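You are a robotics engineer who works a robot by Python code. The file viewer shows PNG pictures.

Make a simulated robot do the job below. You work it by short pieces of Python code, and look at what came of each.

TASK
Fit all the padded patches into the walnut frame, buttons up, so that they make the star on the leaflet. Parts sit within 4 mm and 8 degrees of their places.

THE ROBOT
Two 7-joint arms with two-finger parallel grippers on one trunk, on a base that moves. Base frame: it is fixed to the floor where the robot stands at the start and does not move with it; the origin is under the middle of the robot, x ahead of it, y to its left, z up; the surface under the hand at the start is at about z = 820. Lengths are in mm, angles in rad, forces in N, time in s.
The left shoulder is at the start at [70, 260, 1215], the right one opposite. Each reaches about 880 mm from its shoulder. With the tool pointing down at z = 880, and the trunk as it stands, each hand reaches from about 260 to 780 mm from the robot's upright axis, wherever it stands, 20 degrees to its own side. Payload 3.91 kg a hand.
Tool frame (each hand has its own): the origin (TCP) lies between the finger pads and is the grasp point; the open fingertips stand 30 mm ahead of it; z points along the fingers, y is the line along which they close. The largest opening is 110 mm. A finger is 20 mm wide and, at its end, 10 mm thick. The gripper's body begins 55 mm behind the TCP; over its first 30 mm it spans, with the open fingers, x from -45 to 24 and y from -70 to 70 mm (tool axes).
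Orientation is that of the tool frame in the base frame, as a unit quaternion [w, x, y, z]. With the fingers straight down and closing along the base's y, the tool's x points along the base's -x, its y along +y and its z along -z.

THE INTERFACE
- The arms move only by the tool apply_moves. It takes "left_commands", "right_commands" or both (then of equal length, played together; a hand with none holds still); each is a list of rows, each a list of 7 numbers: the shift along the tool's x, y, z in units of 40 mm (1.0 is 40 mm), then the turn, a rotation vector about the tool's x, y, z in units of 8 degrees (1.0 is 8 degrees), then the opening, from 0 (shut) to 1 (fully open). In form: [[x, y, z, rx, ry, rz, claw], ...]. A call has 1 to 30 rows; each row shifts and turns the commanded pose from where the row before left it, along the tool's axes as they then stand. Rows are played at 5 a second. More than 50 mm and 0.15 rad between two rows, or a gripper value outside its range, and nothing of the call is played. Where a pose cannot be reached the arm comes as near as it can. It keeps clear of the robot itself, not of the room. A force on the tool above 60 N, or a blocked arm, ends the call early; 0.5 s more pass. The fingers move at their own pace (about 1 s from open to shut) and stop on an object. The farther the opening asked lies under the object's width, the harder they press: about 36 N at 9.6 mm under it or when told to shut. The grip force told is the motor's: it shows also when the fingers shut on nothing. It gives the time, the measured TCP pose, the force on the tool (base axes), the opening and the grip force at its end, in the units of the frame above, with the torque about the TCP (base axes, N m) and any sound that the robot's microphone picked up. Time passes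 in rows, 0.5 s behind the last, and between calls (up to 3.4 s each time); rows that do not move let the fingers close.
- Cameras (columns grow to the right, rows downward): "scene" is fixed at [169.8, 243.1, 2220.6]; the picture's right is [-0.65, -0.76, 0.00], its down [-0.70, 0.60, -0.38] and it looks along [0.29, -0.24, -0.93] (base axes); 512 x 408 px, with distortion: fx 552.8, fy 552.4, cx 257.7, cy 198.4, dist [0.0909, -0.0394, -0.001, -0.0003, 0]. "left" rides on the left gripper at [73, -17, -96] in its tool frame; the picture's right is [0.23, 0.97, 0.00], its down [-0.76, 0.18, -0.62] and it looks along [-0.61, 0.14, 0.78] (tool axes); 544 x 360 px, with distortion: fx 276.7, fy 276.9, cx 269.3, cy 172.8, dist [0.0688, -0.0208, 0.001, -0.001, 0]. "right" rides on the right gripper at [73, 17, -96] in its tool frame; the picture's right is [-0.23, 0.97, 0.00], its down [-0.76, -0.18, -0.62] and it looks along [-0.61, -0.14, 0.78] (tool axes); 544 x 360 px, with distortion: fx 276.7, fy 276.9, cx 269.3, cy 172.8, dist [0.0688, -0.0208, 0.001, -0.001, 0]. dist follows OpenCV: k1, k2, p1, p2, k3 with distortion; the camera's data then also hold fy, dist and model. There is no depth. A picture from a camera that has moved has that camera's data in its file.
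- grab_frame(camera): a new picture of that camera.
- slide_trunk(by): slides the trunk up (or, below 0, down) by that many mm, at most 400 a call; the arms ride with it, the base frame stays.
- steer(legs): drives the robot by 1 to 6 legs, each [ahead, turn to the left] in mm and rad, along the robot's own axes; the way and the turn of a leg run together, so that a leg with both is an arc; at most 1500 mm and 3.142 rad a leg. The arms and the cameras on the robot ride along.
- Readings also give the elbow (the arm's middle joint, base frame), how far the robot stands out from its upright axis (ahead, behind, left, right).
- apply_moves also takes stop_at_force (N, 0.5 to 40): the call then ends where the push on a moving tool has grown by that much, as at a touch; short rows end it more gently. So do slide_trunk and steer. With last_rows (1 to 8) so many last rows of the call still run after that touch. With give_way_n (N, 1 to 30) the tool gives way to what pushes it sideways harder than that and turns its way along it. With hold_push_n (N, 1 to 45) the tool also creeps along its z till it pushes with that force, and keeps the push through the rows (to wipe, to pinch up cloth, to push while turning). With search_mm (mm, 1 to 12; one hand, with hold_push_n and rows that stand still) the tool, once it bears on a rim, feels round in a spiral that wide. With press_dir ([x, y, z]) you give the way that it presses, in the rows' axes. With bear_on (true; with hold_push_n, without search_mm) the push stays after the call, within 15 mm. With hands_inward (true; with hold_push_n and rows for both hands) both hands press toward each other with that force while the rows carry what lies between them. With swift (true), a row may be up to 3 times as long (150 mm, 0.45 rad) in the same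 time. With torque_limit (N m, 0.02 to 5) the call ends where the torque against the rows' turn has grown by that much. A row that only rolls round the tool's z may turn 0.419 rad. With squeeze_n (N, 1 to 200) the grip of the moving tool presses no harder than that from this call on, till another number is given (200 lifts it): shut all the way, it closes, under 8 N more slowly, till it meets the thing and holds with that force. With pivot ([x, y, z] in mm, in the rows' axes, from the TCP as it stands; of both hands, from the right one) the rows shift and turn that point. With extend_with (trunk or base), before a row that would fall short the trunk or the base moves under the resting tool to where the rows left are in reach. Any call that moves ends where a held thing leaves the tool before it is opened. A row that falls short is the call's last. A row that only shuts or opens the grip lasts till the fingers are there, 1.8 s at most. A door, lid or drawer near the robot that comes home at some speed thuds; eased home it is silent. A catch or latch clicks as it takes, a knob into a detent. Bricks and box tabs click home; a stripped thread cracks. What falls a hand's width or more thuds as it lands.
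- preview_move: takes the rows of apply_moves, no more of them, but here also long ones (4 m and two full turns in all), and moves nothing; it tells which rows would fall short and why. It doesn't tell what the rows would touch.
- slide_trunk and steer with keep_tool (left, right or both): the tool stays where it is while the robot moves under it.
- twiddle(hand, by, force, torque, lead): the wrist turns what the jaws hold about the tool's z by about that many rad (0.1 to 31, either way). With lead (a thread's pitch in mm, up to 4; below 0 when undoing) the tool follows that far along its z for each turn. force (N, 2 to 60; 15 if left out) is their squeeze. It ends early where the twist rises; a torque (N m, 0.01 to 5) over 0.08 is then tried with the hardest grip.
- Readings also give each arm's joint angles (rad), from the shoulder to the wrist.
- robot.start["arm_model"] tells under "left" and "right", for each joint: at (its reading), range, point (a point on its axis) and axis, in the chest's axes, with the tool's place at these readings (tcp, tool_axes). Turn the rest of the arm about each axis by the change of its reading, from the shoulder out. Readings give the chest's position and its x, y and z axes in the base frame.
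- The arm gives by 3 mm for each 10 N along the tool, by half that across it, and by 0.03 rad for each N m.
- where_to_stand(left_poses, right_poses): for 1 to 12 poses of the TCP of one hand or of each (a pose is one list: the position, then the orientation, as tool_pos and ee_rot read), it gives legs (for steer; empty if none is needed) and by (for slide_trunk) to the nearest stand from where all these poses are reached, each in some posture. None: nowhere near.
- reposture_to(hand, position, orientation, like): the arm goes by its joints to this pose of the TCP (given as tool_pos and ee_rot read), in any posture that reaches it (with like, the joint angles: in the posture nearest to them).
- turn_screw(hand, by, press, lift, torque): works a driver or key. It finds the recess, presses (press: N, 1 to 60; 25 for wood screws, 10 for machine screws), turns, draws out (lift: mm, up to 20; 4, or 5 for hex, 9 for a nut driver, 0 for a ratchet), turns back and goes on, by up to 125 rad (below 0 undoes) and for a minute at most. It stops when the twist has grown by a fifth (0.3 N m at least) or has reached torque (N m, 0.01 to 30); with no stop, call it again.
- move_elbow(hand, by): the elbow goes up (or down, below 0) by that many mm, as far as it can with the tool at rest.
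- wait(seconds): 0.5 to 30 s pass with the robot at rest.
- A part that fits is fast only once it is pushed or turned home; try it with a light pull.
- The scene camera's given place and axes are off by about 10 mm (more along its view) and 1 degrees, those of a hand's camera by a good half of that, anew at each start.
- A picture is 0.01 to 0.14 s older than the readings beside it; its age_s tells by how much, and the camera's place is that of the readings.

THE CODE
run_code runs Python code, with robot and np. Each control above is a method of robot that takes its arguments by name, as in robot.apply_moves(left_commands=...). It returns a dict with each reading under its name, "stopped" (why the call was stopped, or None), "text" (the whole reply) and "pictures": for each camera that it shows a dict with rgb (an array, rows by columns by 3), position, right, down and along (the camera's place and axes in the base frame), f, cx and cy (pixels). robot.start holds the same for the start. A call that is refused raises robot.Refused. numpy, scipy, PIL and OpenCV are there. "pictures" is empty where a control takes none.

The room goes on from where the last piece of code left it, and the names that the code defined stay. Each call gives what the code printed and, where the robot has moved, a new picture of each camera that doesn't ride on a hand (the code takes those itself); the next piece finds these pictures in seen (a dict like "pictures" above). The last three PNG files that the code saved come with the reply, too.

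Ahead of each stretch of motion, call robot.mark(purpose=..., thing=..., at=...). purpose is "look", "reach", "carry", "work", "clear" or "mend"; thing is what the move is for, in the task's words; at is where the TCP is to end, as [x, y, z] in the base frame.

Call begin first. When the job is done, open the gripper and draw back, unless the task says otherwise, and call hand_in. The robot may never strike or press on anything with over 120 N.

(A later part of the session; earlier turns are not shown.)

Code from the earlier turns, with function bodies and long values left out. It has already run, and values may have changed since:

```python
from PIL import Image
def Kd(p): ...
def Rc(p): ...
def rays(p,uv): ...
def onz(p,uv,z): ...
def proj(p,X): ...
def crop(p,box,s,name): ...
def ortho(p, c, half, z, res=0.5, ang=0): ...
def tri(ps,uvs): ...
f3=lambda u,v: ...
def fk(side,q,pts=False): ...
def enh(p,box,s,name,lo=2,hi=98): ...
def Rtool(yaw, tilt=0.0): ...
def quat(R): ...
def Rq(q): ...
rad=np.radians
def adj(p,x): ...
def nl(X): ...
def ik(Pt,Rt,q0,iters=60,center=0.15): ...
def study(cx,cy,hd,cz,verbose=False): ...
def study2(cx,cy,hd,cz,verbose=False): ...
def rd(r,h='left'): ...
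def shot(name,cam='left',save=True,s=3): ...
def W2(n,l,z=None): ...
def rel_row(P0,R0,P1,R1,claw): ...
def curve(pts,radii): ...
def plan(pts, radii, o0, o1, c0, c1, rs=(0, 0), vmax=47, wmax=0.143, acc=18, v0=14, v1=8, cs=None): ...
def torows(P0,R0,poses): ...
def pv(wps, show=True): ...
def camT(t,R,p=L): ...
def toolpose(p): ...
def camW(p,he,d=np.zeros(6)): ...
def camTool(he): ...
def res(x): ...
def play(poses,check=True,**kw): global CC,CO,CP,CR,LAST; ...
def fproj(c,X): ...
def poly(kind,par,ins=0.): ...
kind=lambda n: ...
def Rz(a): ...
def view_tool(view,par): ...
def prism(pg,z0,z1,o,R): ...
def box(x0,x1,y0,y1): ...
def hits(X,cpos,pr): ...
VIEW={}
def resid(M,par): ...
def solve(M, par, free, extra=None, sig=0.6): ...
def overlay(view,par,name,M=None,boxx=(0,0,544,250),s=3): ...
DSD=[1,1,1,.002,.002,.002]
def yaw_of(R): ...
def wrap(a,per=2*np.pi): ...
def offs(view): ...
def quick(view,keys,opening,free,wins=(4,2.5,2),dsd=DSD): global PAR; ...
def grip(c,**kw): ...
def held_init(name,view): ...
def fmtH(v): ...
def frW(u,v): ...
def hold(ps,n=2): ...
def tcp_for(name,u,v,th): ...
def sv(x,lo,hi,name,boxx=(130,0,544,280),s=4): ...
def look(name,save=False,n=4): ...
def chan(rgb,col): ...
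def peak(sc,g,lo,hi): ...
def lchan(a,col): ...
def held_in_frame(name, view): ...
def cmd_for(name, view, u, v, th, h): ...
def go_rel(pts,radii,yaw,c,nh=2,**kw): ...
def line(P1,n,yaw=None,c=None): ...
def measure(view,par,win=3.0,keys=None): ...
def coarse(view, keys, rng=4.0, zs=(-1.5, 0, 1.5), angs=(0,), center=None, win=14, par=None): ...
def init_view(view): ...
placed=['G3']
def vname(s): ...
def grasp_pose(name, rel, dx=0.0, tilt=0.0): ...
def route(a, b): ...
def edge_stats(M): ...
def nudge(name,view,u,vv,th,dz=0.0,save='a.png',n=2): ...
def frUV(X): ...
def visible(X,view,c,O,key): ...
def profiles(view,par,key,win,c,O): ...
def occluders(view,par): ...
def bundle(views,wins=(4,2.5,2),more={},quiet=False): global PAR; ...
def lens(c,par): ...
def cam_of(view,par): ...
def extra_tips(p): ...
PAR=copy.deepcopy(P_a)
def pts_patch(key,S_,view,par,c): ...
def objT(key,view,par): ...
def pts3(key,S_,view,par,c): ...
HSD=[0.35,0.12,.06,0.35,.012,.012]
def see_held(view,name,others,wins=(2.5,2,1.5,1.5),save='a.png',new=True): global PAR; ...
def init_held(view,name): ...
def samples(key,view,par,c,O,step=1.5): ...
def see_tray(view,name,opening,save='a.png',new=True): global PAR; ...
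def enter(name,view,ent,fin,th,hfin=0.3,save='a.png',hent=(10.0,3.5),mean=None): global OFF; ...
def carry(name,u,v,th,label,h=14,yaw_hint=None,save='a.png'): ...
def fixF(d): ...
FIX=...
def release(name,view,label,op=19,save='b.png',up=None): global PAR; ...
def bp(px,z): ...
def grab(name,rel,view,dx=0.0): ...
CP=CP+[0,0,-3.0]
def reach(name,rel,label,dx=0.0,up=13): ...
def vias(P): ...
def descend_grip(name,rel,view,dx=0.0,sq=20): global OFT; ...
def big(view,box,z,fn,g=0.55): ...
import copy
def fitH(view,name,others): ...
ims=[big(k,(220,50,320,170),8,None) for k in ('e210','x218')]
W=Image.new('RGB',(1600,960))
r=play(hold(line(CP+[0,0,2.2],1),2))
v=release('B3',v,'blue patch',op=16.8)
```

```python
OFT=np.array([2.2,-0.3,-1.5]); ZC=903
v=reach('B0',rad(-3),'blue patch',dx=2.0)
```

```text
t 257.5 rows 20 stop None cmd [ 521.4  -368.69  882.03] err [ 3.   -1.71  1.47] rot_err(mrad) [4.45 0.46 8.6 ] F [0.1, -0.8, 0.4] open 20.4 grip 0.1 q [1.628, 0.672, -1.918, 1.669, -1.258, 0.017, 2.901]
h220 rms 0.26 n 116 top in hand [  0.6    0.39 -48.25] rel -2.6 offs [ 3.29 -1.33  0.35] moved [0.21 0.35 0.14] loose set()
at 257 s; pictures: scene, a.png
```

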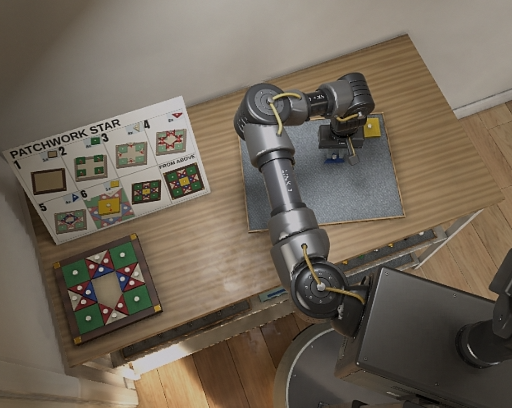

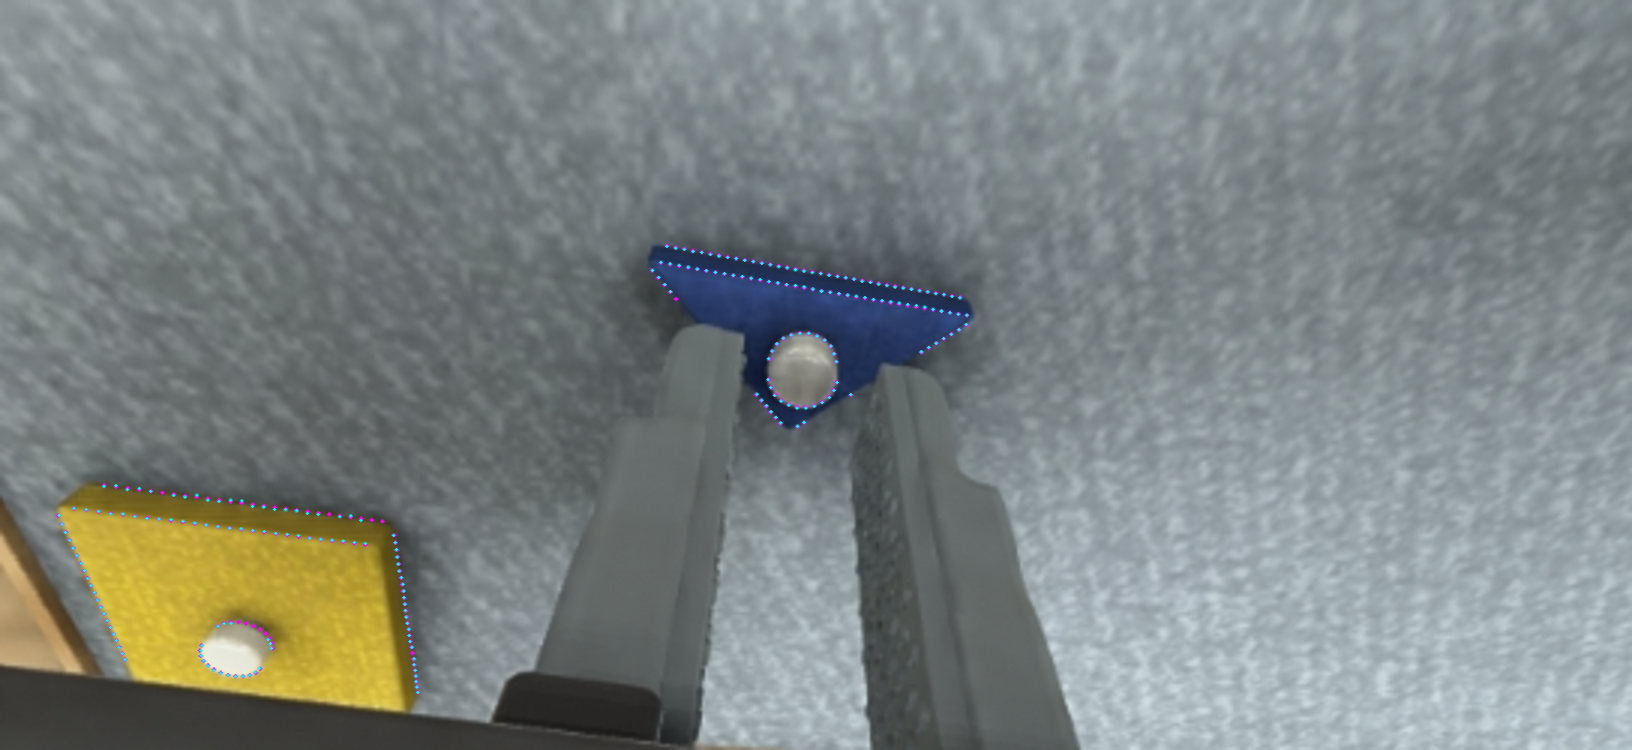

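```python
FIX['R6']=(-18.1,61.4,0.6); FIX['R5']=(-60.85,18.0,-90.15); FIX['B2']=(0.45,-42.8,-90.25); FIX['B1']=(43.8,-0.7,0.1); FIX['G1']=(-60.9,60.75,0.05); fixF(FIX)
ZM=-0.8
grab('B0',rad(-3),v,dx=2.0)
OFF=np.array([1.5,0.0,-1.5])
v=carry('B0',-39.2,0.6,np.pi,'blue patch',h=15,yaw_hint=rad(-200)); fixF(FIX)
```

```text
t 258.2 rows 2 stop None cmd [ 520.51 -367.32  867.75] err [3.09 0.02 0.15] rot_err(mrad) [3.29 3.02 2.58] F [-0.5, -0.3, 0.7] open 20.4 grip 0.1 q [1.599, 0.668, -1.923, 1.658, -1.237, -0.005, 2.883]
g221 rms 0.28 n 83 top in hand [  2.16   0.22 -33.66] rel -3.2 offs [ 3.03 -1.71  0.04] moved [-0.06 -0.22  0.02] loose set()
t 259.4 rows 1 stop None cmd [ 520.51 -367.32  867.75] err [3.19 0.12 0.25] rot_err(mrad) [-1.42 -3.74  7.03] F [0.0, 0.5, 0.7] open 10.5 grip 21.3 q [1.621, 0.667, -1.96, 1.672, -1.211, -0.002, 2.899]
c222 rms 0.20 H [  2.17   0.16   2.38 -33.48  -0.04  -0.82]
t 264.7 rows 25 stop None cmd [613.32 320.68 889.59] err [ 1.18  0.32 -1.99] rot_err(mrad) [ 1.58 -2.34  0.8 ] F [0.1, -0.7, -0.6] open 10.5 grip 20.8 q [1.246, 2.283, -1.899, 1.67, -0.977, 0.154, -1.501]
p223 rms 0.22 H [  2.23   0.13   2.33 -33.46  -0.14  -0.92] | in frame [-37.25   0.08] th -179.82 h 13.95 | d [ 3.68 -0.91 -0.92 -0.2  -0.44  0.58] offs [ 3.08 -1.19 -2.57]
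   shifted to {'R1': [18.45, -60.08, 179.93]}
at 265 s; pictures: scene, b.png, a.png
```

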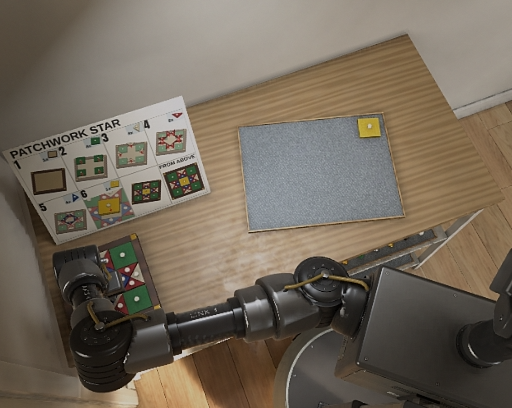

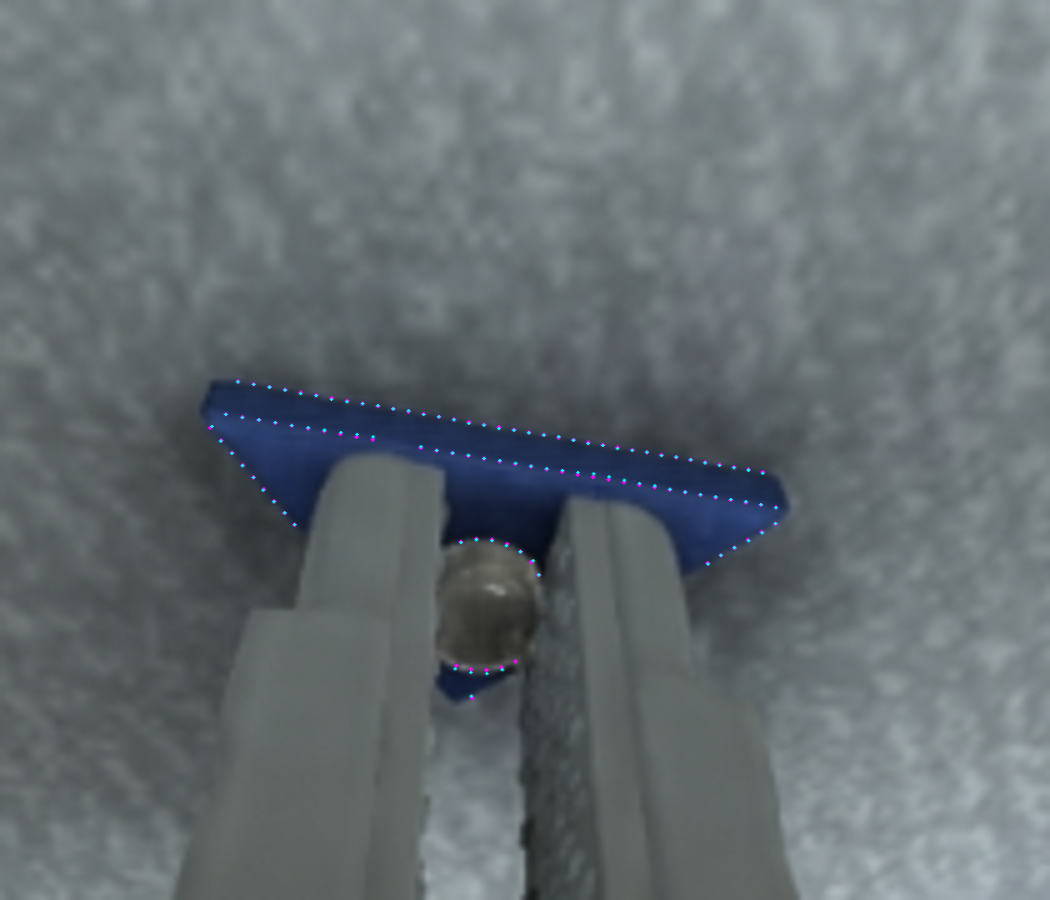

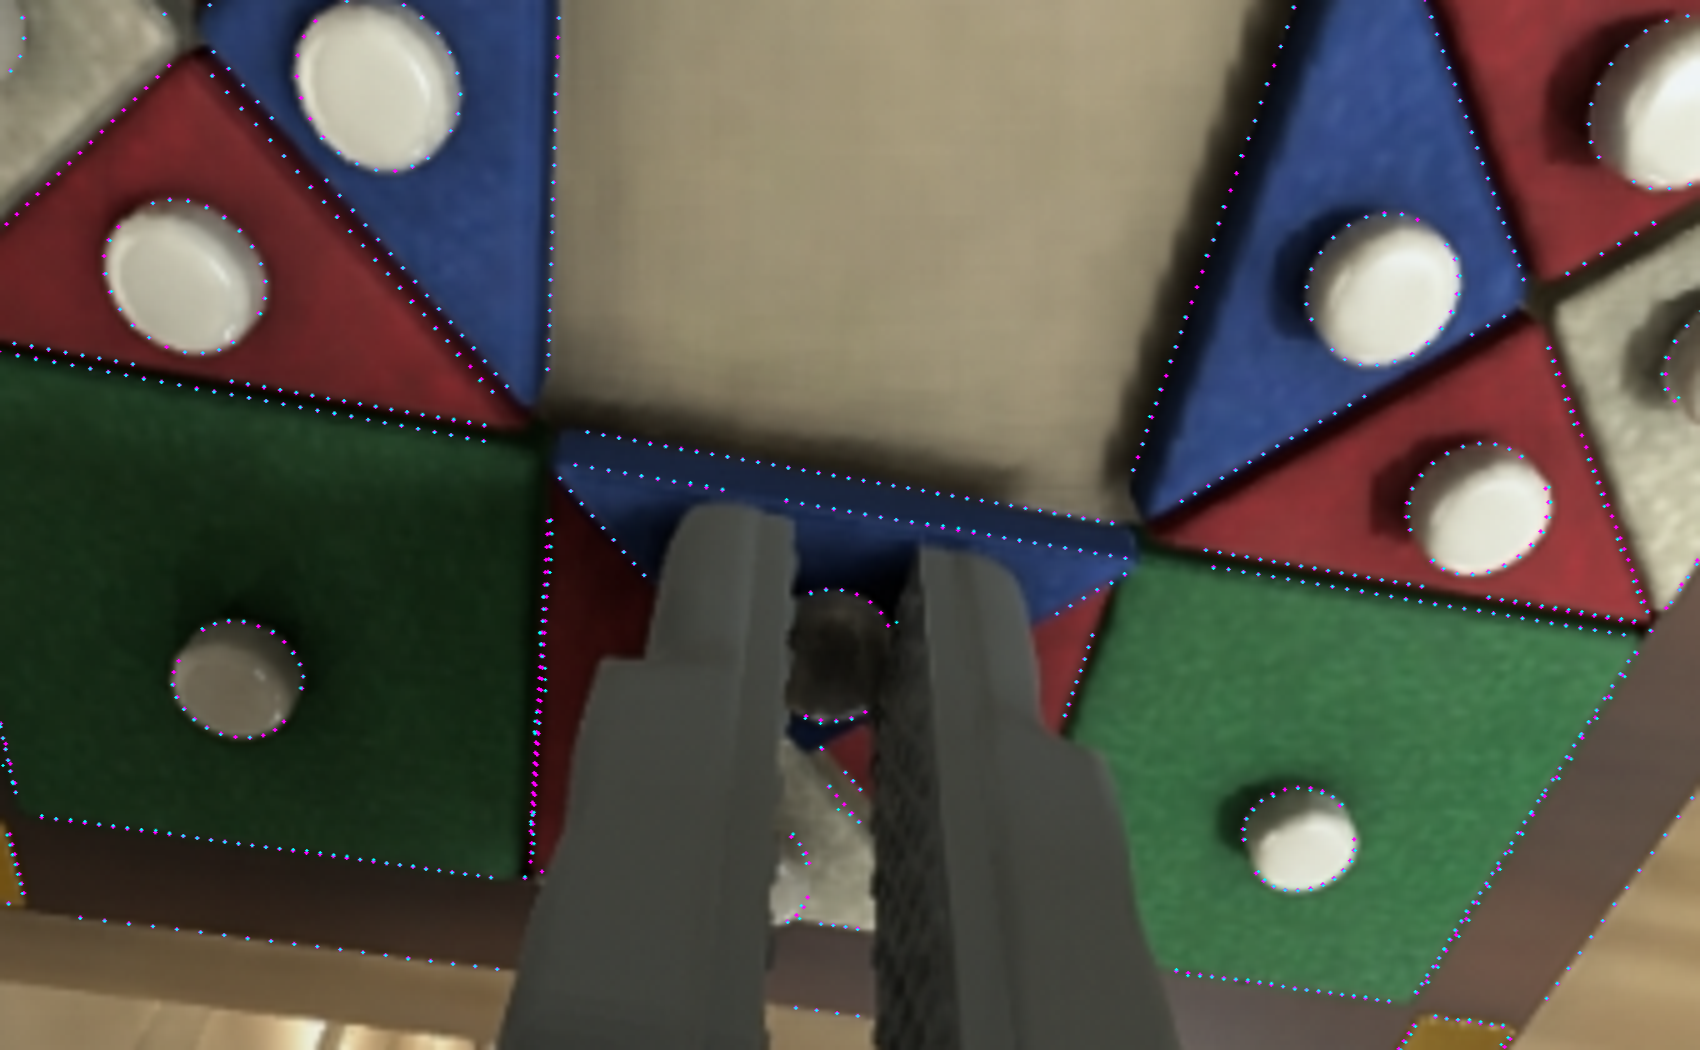

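```python
v=enter('B0',v,(-38.8,0.6),(-43.3,0.1),np.pi,hfin=0.6,hent=(10.3,3.8),mean=(2.0,-0.9,-1.6)); fixF(FIX)
```

```text
t 266.1 rows 6 stop None cmd [608.17 322.64 875.75] err [-0.37 -0.64 -0.55] rot_err(mrad) [-0.39 -1.96  3.92] F [-0.1, 0.5, -0.4] open 10.5 grip 21.3 q [1.271, 2.285, -1.946, 1.676, -0.949, 0.133, -1.504]
   torque [0.0, 0.0, 0.01]
e224 rms 0.21 H [  2.25   0.14   2.43 -33.48  -0.04  -0.86] | in frame [-43.19  -0.5 ] th -179.73 h 1.04 | d [ 2.49 -1.54 -0.53 -0.61  1.58 -1.26] offs [ 2.45 -1.67 -1.62]
   shifted to {'R1': [18.56, -60.09, 179.95]}
at 266 s; pictures: scene, a.png
```

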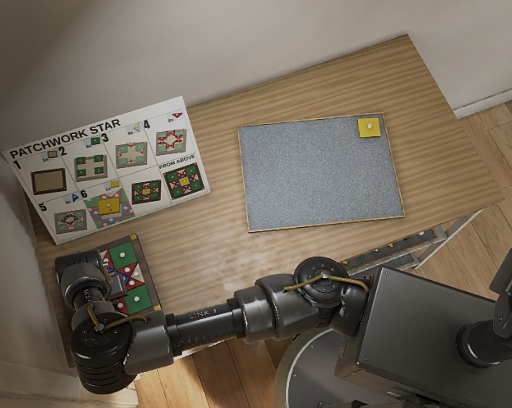

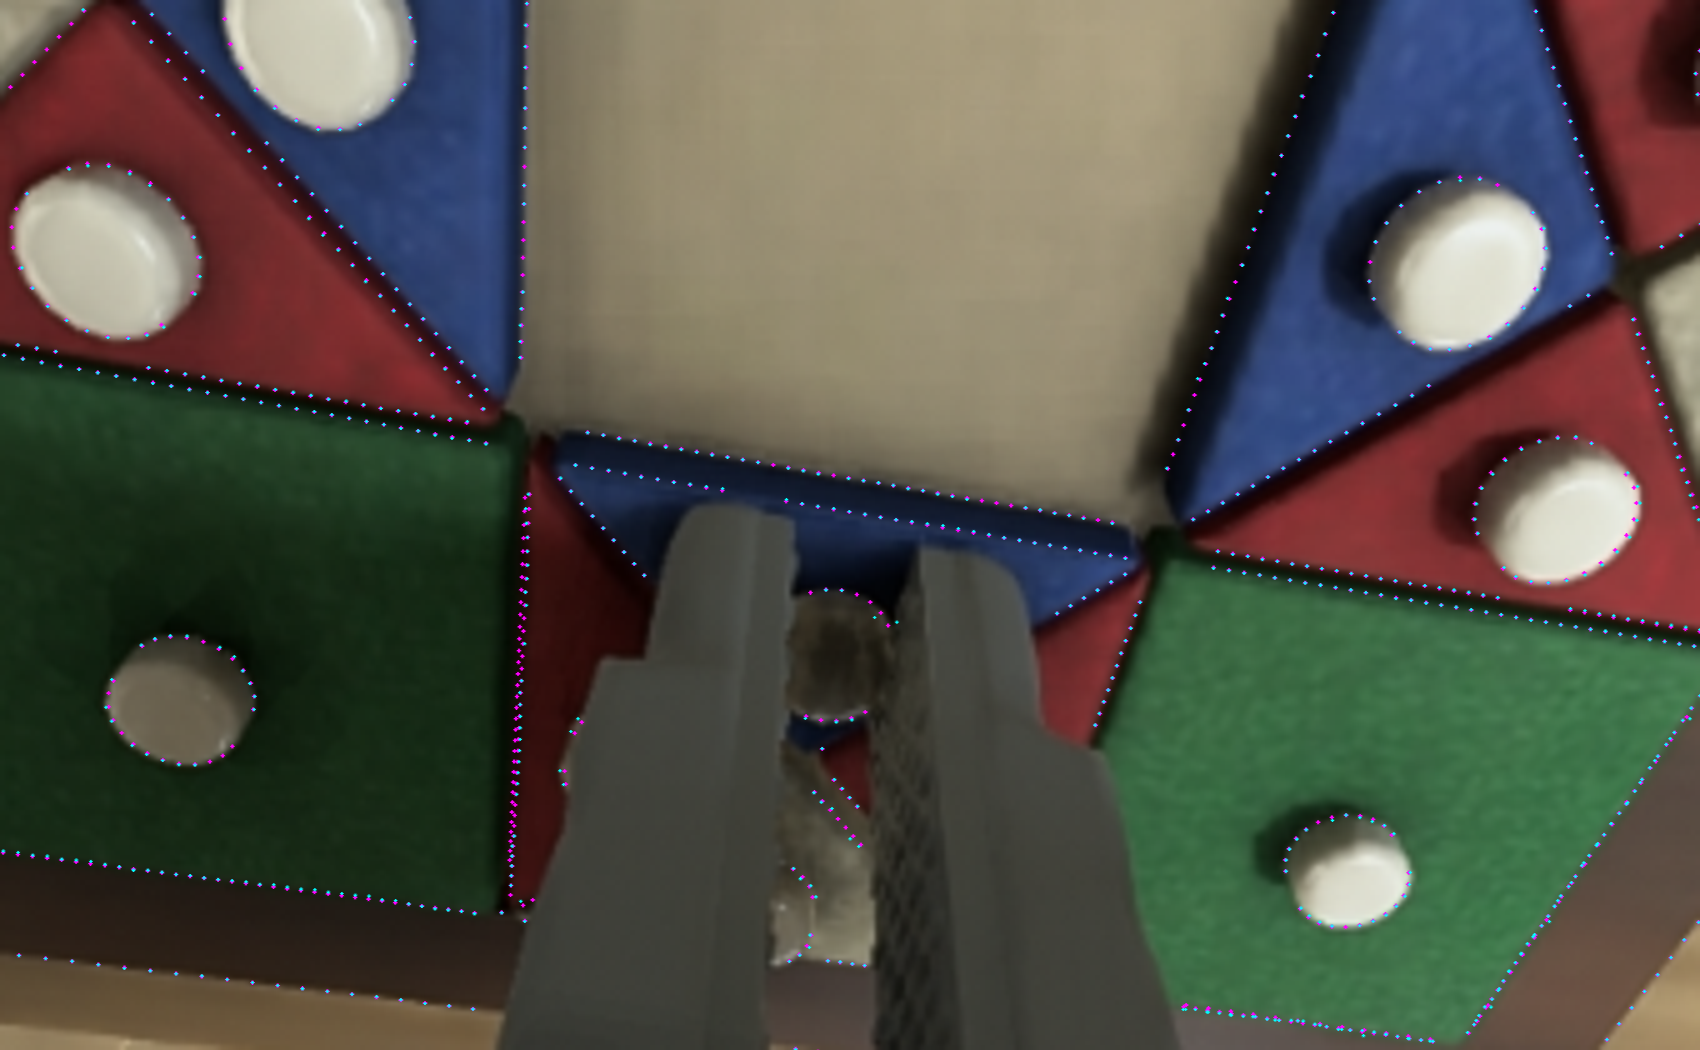

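```python
OFF=offs(v)[0]
v=release('B0',v,'blue patch',op=16.8)
print(PAR['T:Y']*[1,1,57.3])
relY=rad(-216)-PAR['T:Y'][2]; relY=np.round(relY/(np.pi/2))*np.pi/2; print(np.degrees(relY))
OFT=np.array([3.8,-1.5,-0.6])
v=reach('Y',relY,'yellow patch',dx=0.0)
```

```text
t 266.7 rows 1 stop None cmd [608.17 322.64 875.75] err [-0.37 -0.64 -0.75] rot_err(mrad) [-0.39 -1.96  3.92] F [0.1, -0.4, -0.5] open 16.4 grip 0.0 q [1.271, 2.285, -1.946, 1.674, -0.949, 0.134, -1.504]
r225 rms 0.24 top in hand z -34.31 {'G3': [-60.54, -60.18, 0.0], 'G1': [-60.83, 60.65, 0.08], 'C1': [-78.5, 1.42, 0.0], 'C2': [-0.91, 78.34, -90.23], 'C3': [0.13, -78.21, 89.81], 'R6': [-18.25, 61.4, 0.76], 'R5': [-60.86, 17.89, -90.16], 'R4': [-60.48, -18.47, 90.28], 'R7': [-17.53, -60.92, -0.17], 'R1': [18.51, -60.11, 179.94], 'B2': [0.58, -42.82, -90.24], 'B3': [0.64, 44.32, 90.72], 'B0': [-43.62, -0.58, -179.63]}
[ 527.66 -510.58  -38.61]
-180.0
t 271.7 rows 23 stop None cmd [ 523.86 -509.08  881.13] err [2.84 0.38 0.87] rot_err(mrad) [ 0.56 -4.43  5.74] F [-0.3, 0.6, -0.2] open 20.6 grip 0.1 q [1.606, 0.255, -2.032, 0.942, -1.216, 0.284, -0.452]
h226 rms 0.16 n 153 top in hand [  0.99   0.06 -46.25] rel -179.4 offs [ 3.98 -1.85 -0.74] moved [-0.39  0.18 -0.1 ] loose set()
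at 272 s; pictures: scene, b.png, a.png
```

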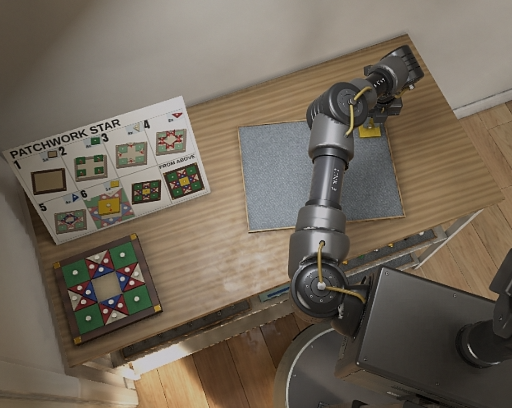

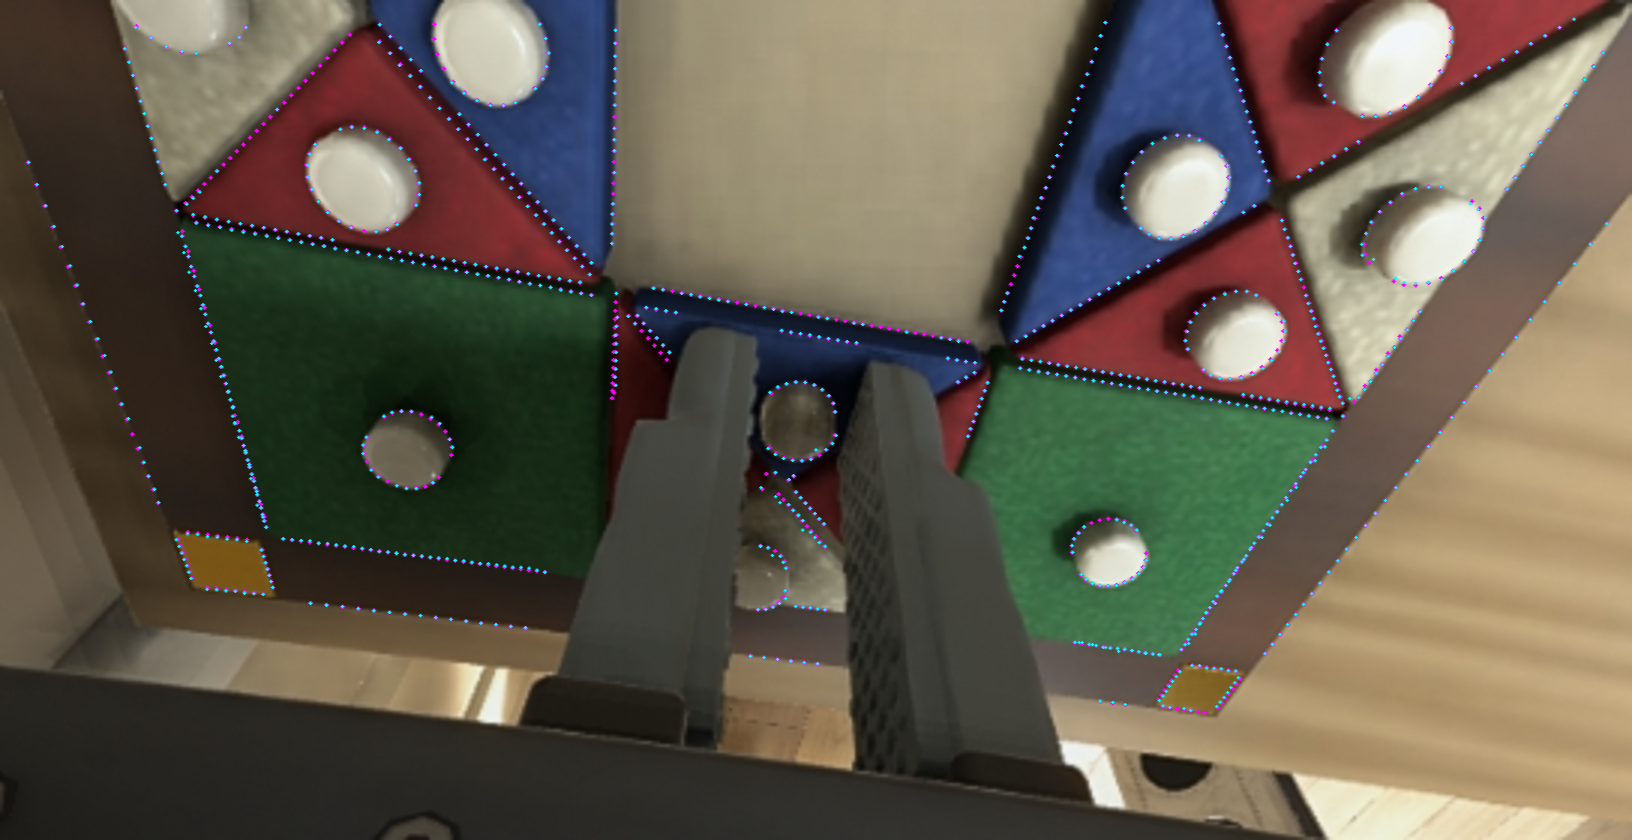

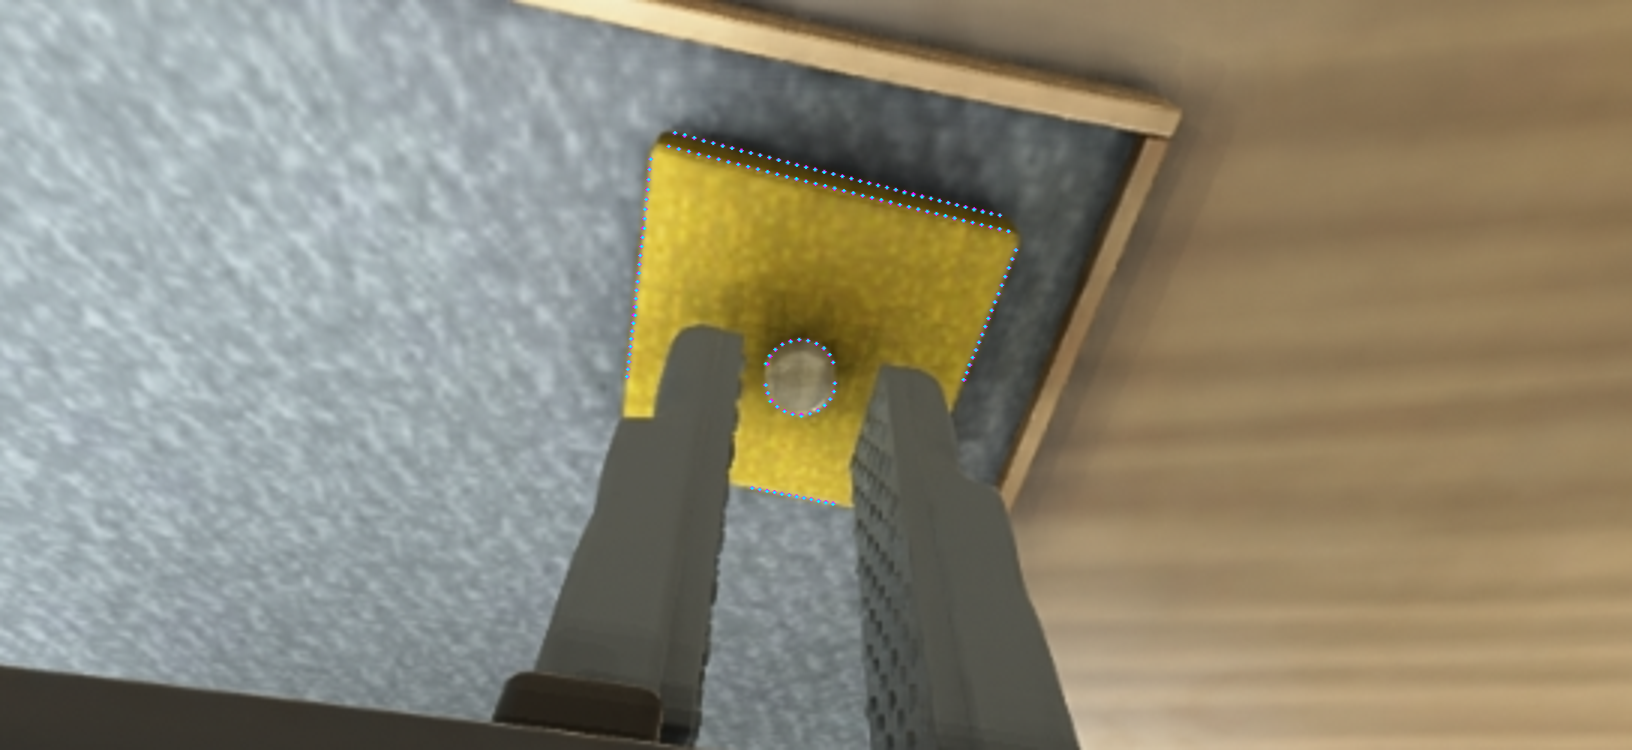

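```python
FIX['R1']=(18.4,-60.1,179.9); FIX['B3']=(0.55,44.3,90.65); FIX['B0']=(-43.5,-0.55,180.3); fixF(FIX)
grab('Y',relY,v,dx=0.0)
OFF=np.array([2.3,-0.7,-2.0]); ZC=905
v=carry('Y',0.1,0.5,0.0,'yellow patch',h=20,yaw_hint=rad(-200)); fixF(FIX)
```

```text
t 272.6 rows 2 stop None cmd [ 523.29 -508.56  868.3 ] err [ 2.91 -0.64 -0.7 ] rot_err(mrad) [ 1.21 -2.56  5.74] F [-0.4, 0.1, -0.6] open 20.6 grip 0.0 q [1.583, 0.251, -2.037, 0.932, -1.197, 0.278, -0.466]
g227 rms 0.15 n 144 top in hand [  0.27   0.42 -33.22] rel 179.9 offs [ 3.97 -1.49 -0.95] moved [-0.34  0.18 -0.13] loose set()
t 273.9 rows 1 stop None cmd [ 523.29 -508.56  868.3 ] err [ 2.41 -0.34 -0.6 ] rot_err(mrad) [ 1.21 -2.56  5.74] F [-0.2, -0.2, 0.2] open 10.6 grip 21.3 q [1.583, 0.253, -2.035, 0.935, -1.197, 0.276, -0.464]
c228 rms 0.12 H [   0.44    0.12 -180.52  -33.3    -0.18   -0.49]
t 278.8 rows 23 stop None cmd [647.88 308.69 894.92] err [ 0.22  1.01 -0.42] rot_err(mrad) [-0.67 -3.95  2.76] F [0.0, -0.1, -0.3] open 10.6 grip 21.3 q [1.267, 2.215, -1.831, 1.58, -1.061, 0.175, -1.463]
p229 rms 0.18 H [   0.3     0.04 -180.57  -33.01   -0.22   -0.21] | in frame [0.39 1.49] th 0.11 h 21.53 | d [ 3.39 -0.15  0.57  1.24 -0.34  1.24] offs [ 2.64  0.11 -0.77]
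   shifted to {'R0': [18.7, 60.82, 179.8]}
at 279 s; pictures: scene, b.png, a.png
```

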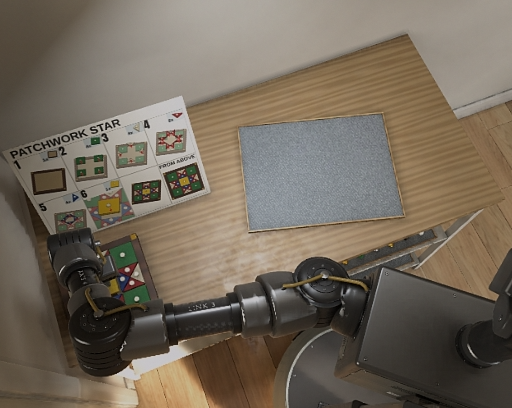

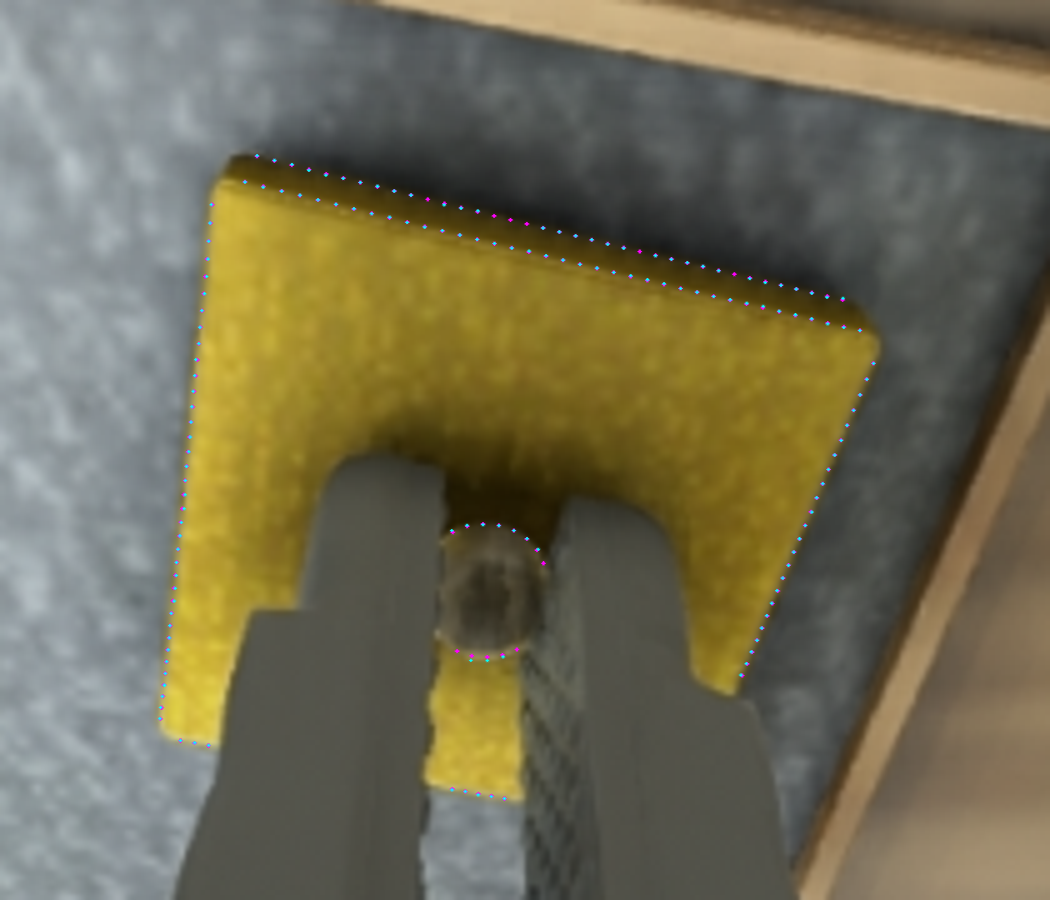

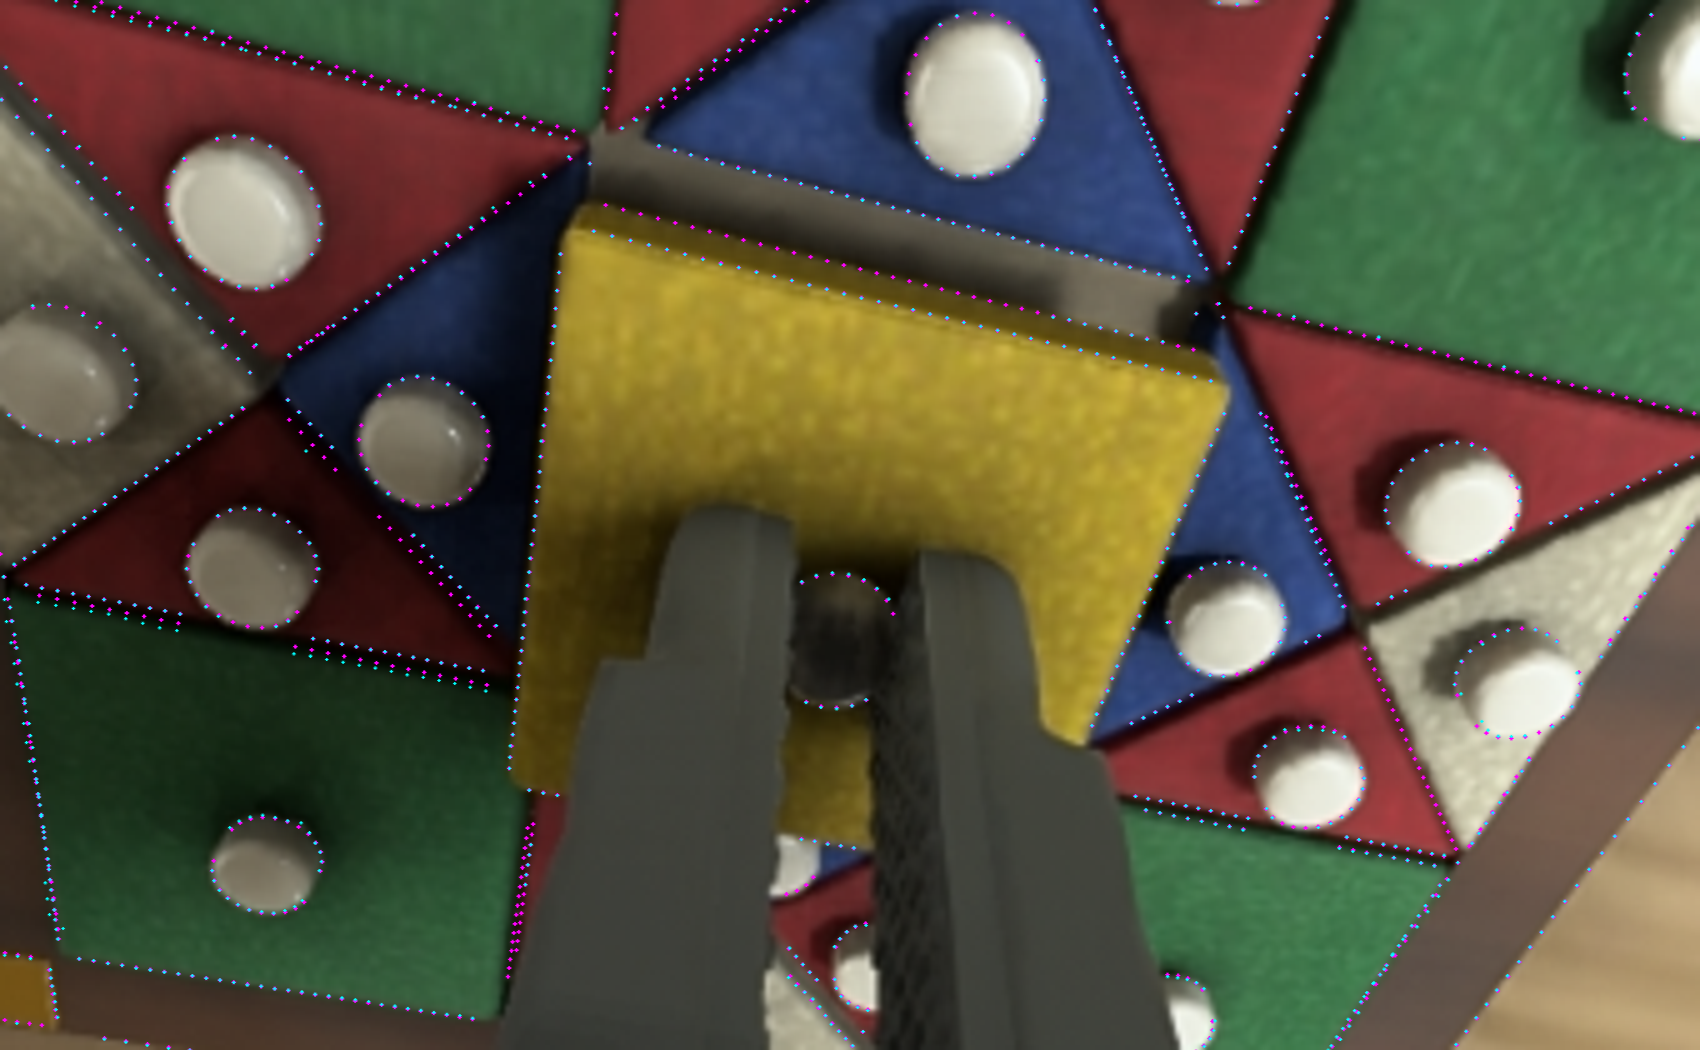

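```python
v=nudge('Y',v,0.1,0.8,0.0,dz=-10.0,n=3); fixF(FIX)
```

```text
t 279.7 rows 4 stop None cmd [647.37 308.14 884.92] err [ 0.33  2.16 -0.02] rot_err(mrad) [ 1.64 -2.31  4.77] F [-0.3, 0.5, 0.2] open 10.6 grip 21.2 q [1.286, 2.204, -1.869, 1.573, -1.038, 0.164, -1.463]
   torque [0.0, 0.01, 0.02]
n230 rms 0.19 H [   0.32    0.06 -180.55  -33.08   -0.2    -0.25] | in frame [-0.06  1.31] th 0.24 h 11.56 | d [ 1.78 -1.18  0.8  -0.53 -0.81  0.39] offs [ 2.66  0.64 -0.65]
   shifted to {'C2': [-1.05, 78.49, -89.88], 'R0': [18.62, 60.88, 180.08]}
at 280 s; pictures: scene, a.png
```

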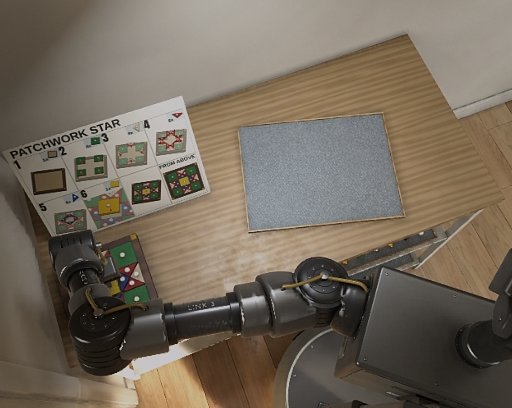

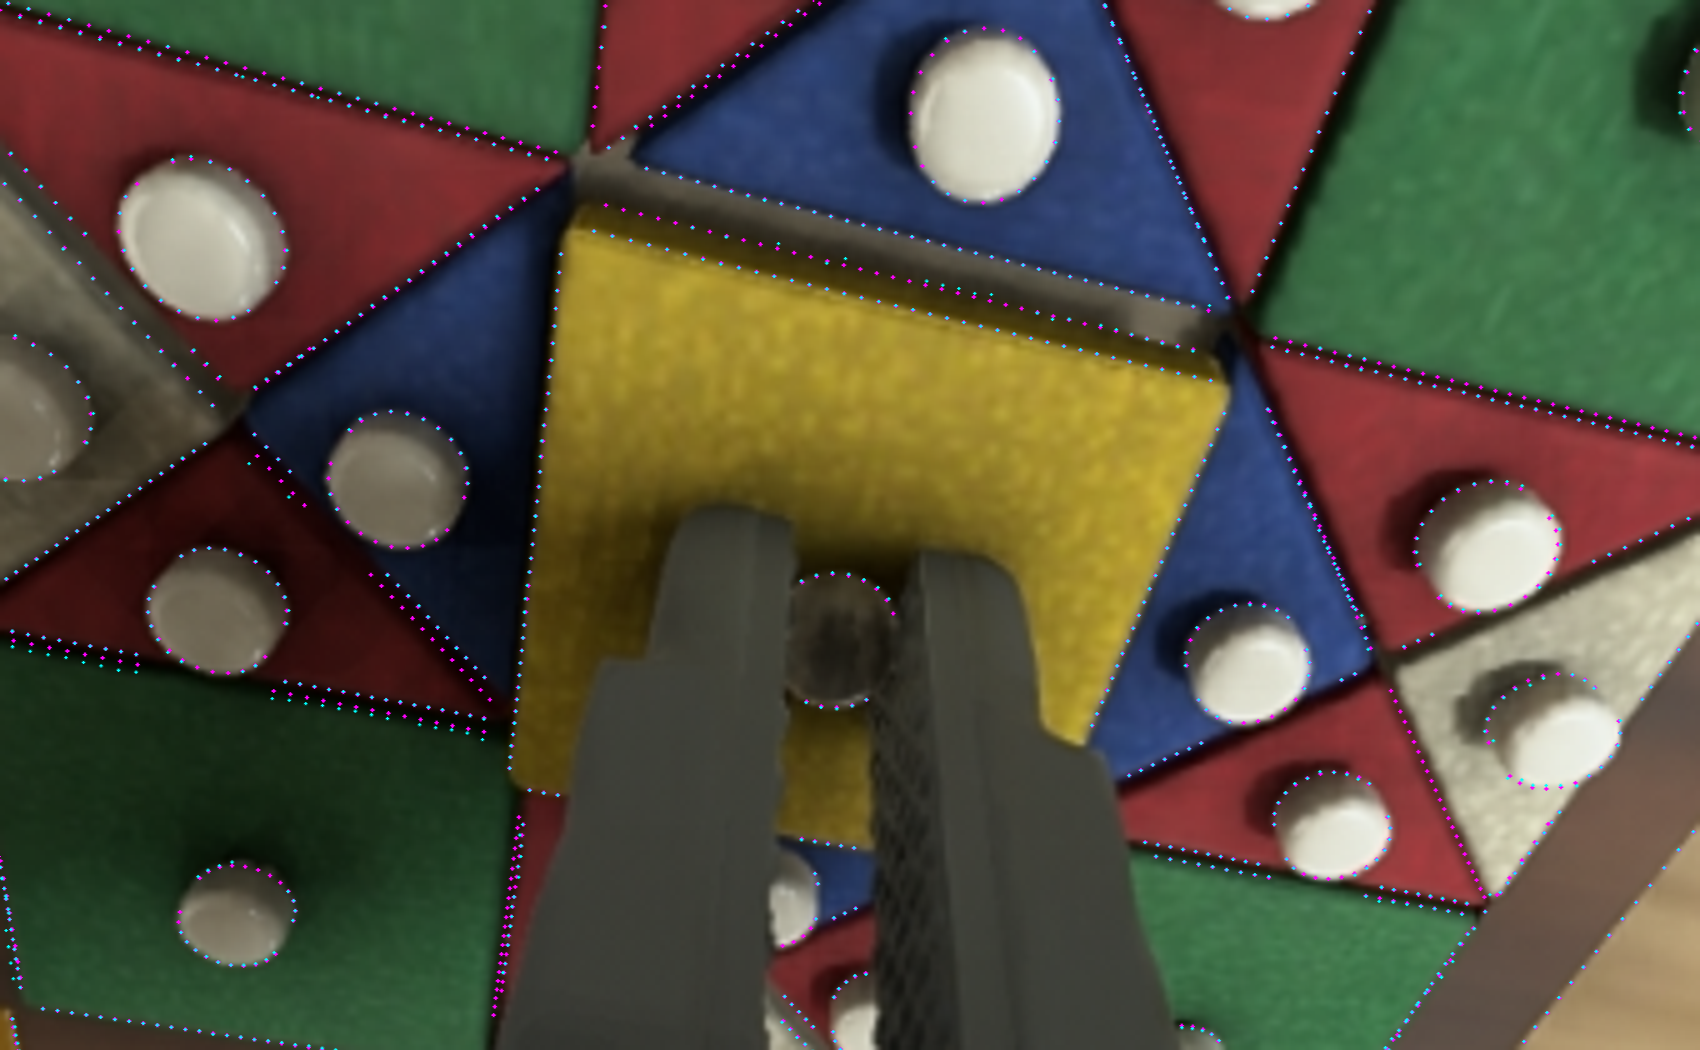

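```python
v=nudge('Y',v,0.0,0.4,0.0,dz=-11.0,n=4); fixF(FIX)
```

```text
t 280.9 rows 5 stop None cmd [647.12 307.26 873.92] err [1.38 0.14 0.58] rot_err(mrad) [-0.68 -3.94  8.88] F [0.7, -0.1, 1.8] open 10.6 grip 21.9 q [1.304, 2.19, -1.904, 1.564, -1.016, 0.157, -1.459]
   torque [0.04, 0.0, 0.01]
n231 rms 0.20 H [   0.53    0.19 -180.46  -33.4    -0.01   -0.3 ] | in frame [ 1.19 -1.09] th 0.24 h 0.07 | d [ 2.37 -1.07 -0.04  1.29 -1.59  0.32] offs [ 3.52 -1.13 -0.83]
   shifted to {'G1': [-61.29, 60.68, -0.26], 'R0': [18.61, 60.82, 180.14]}
at 281 s; pictures: scene, a.png
```

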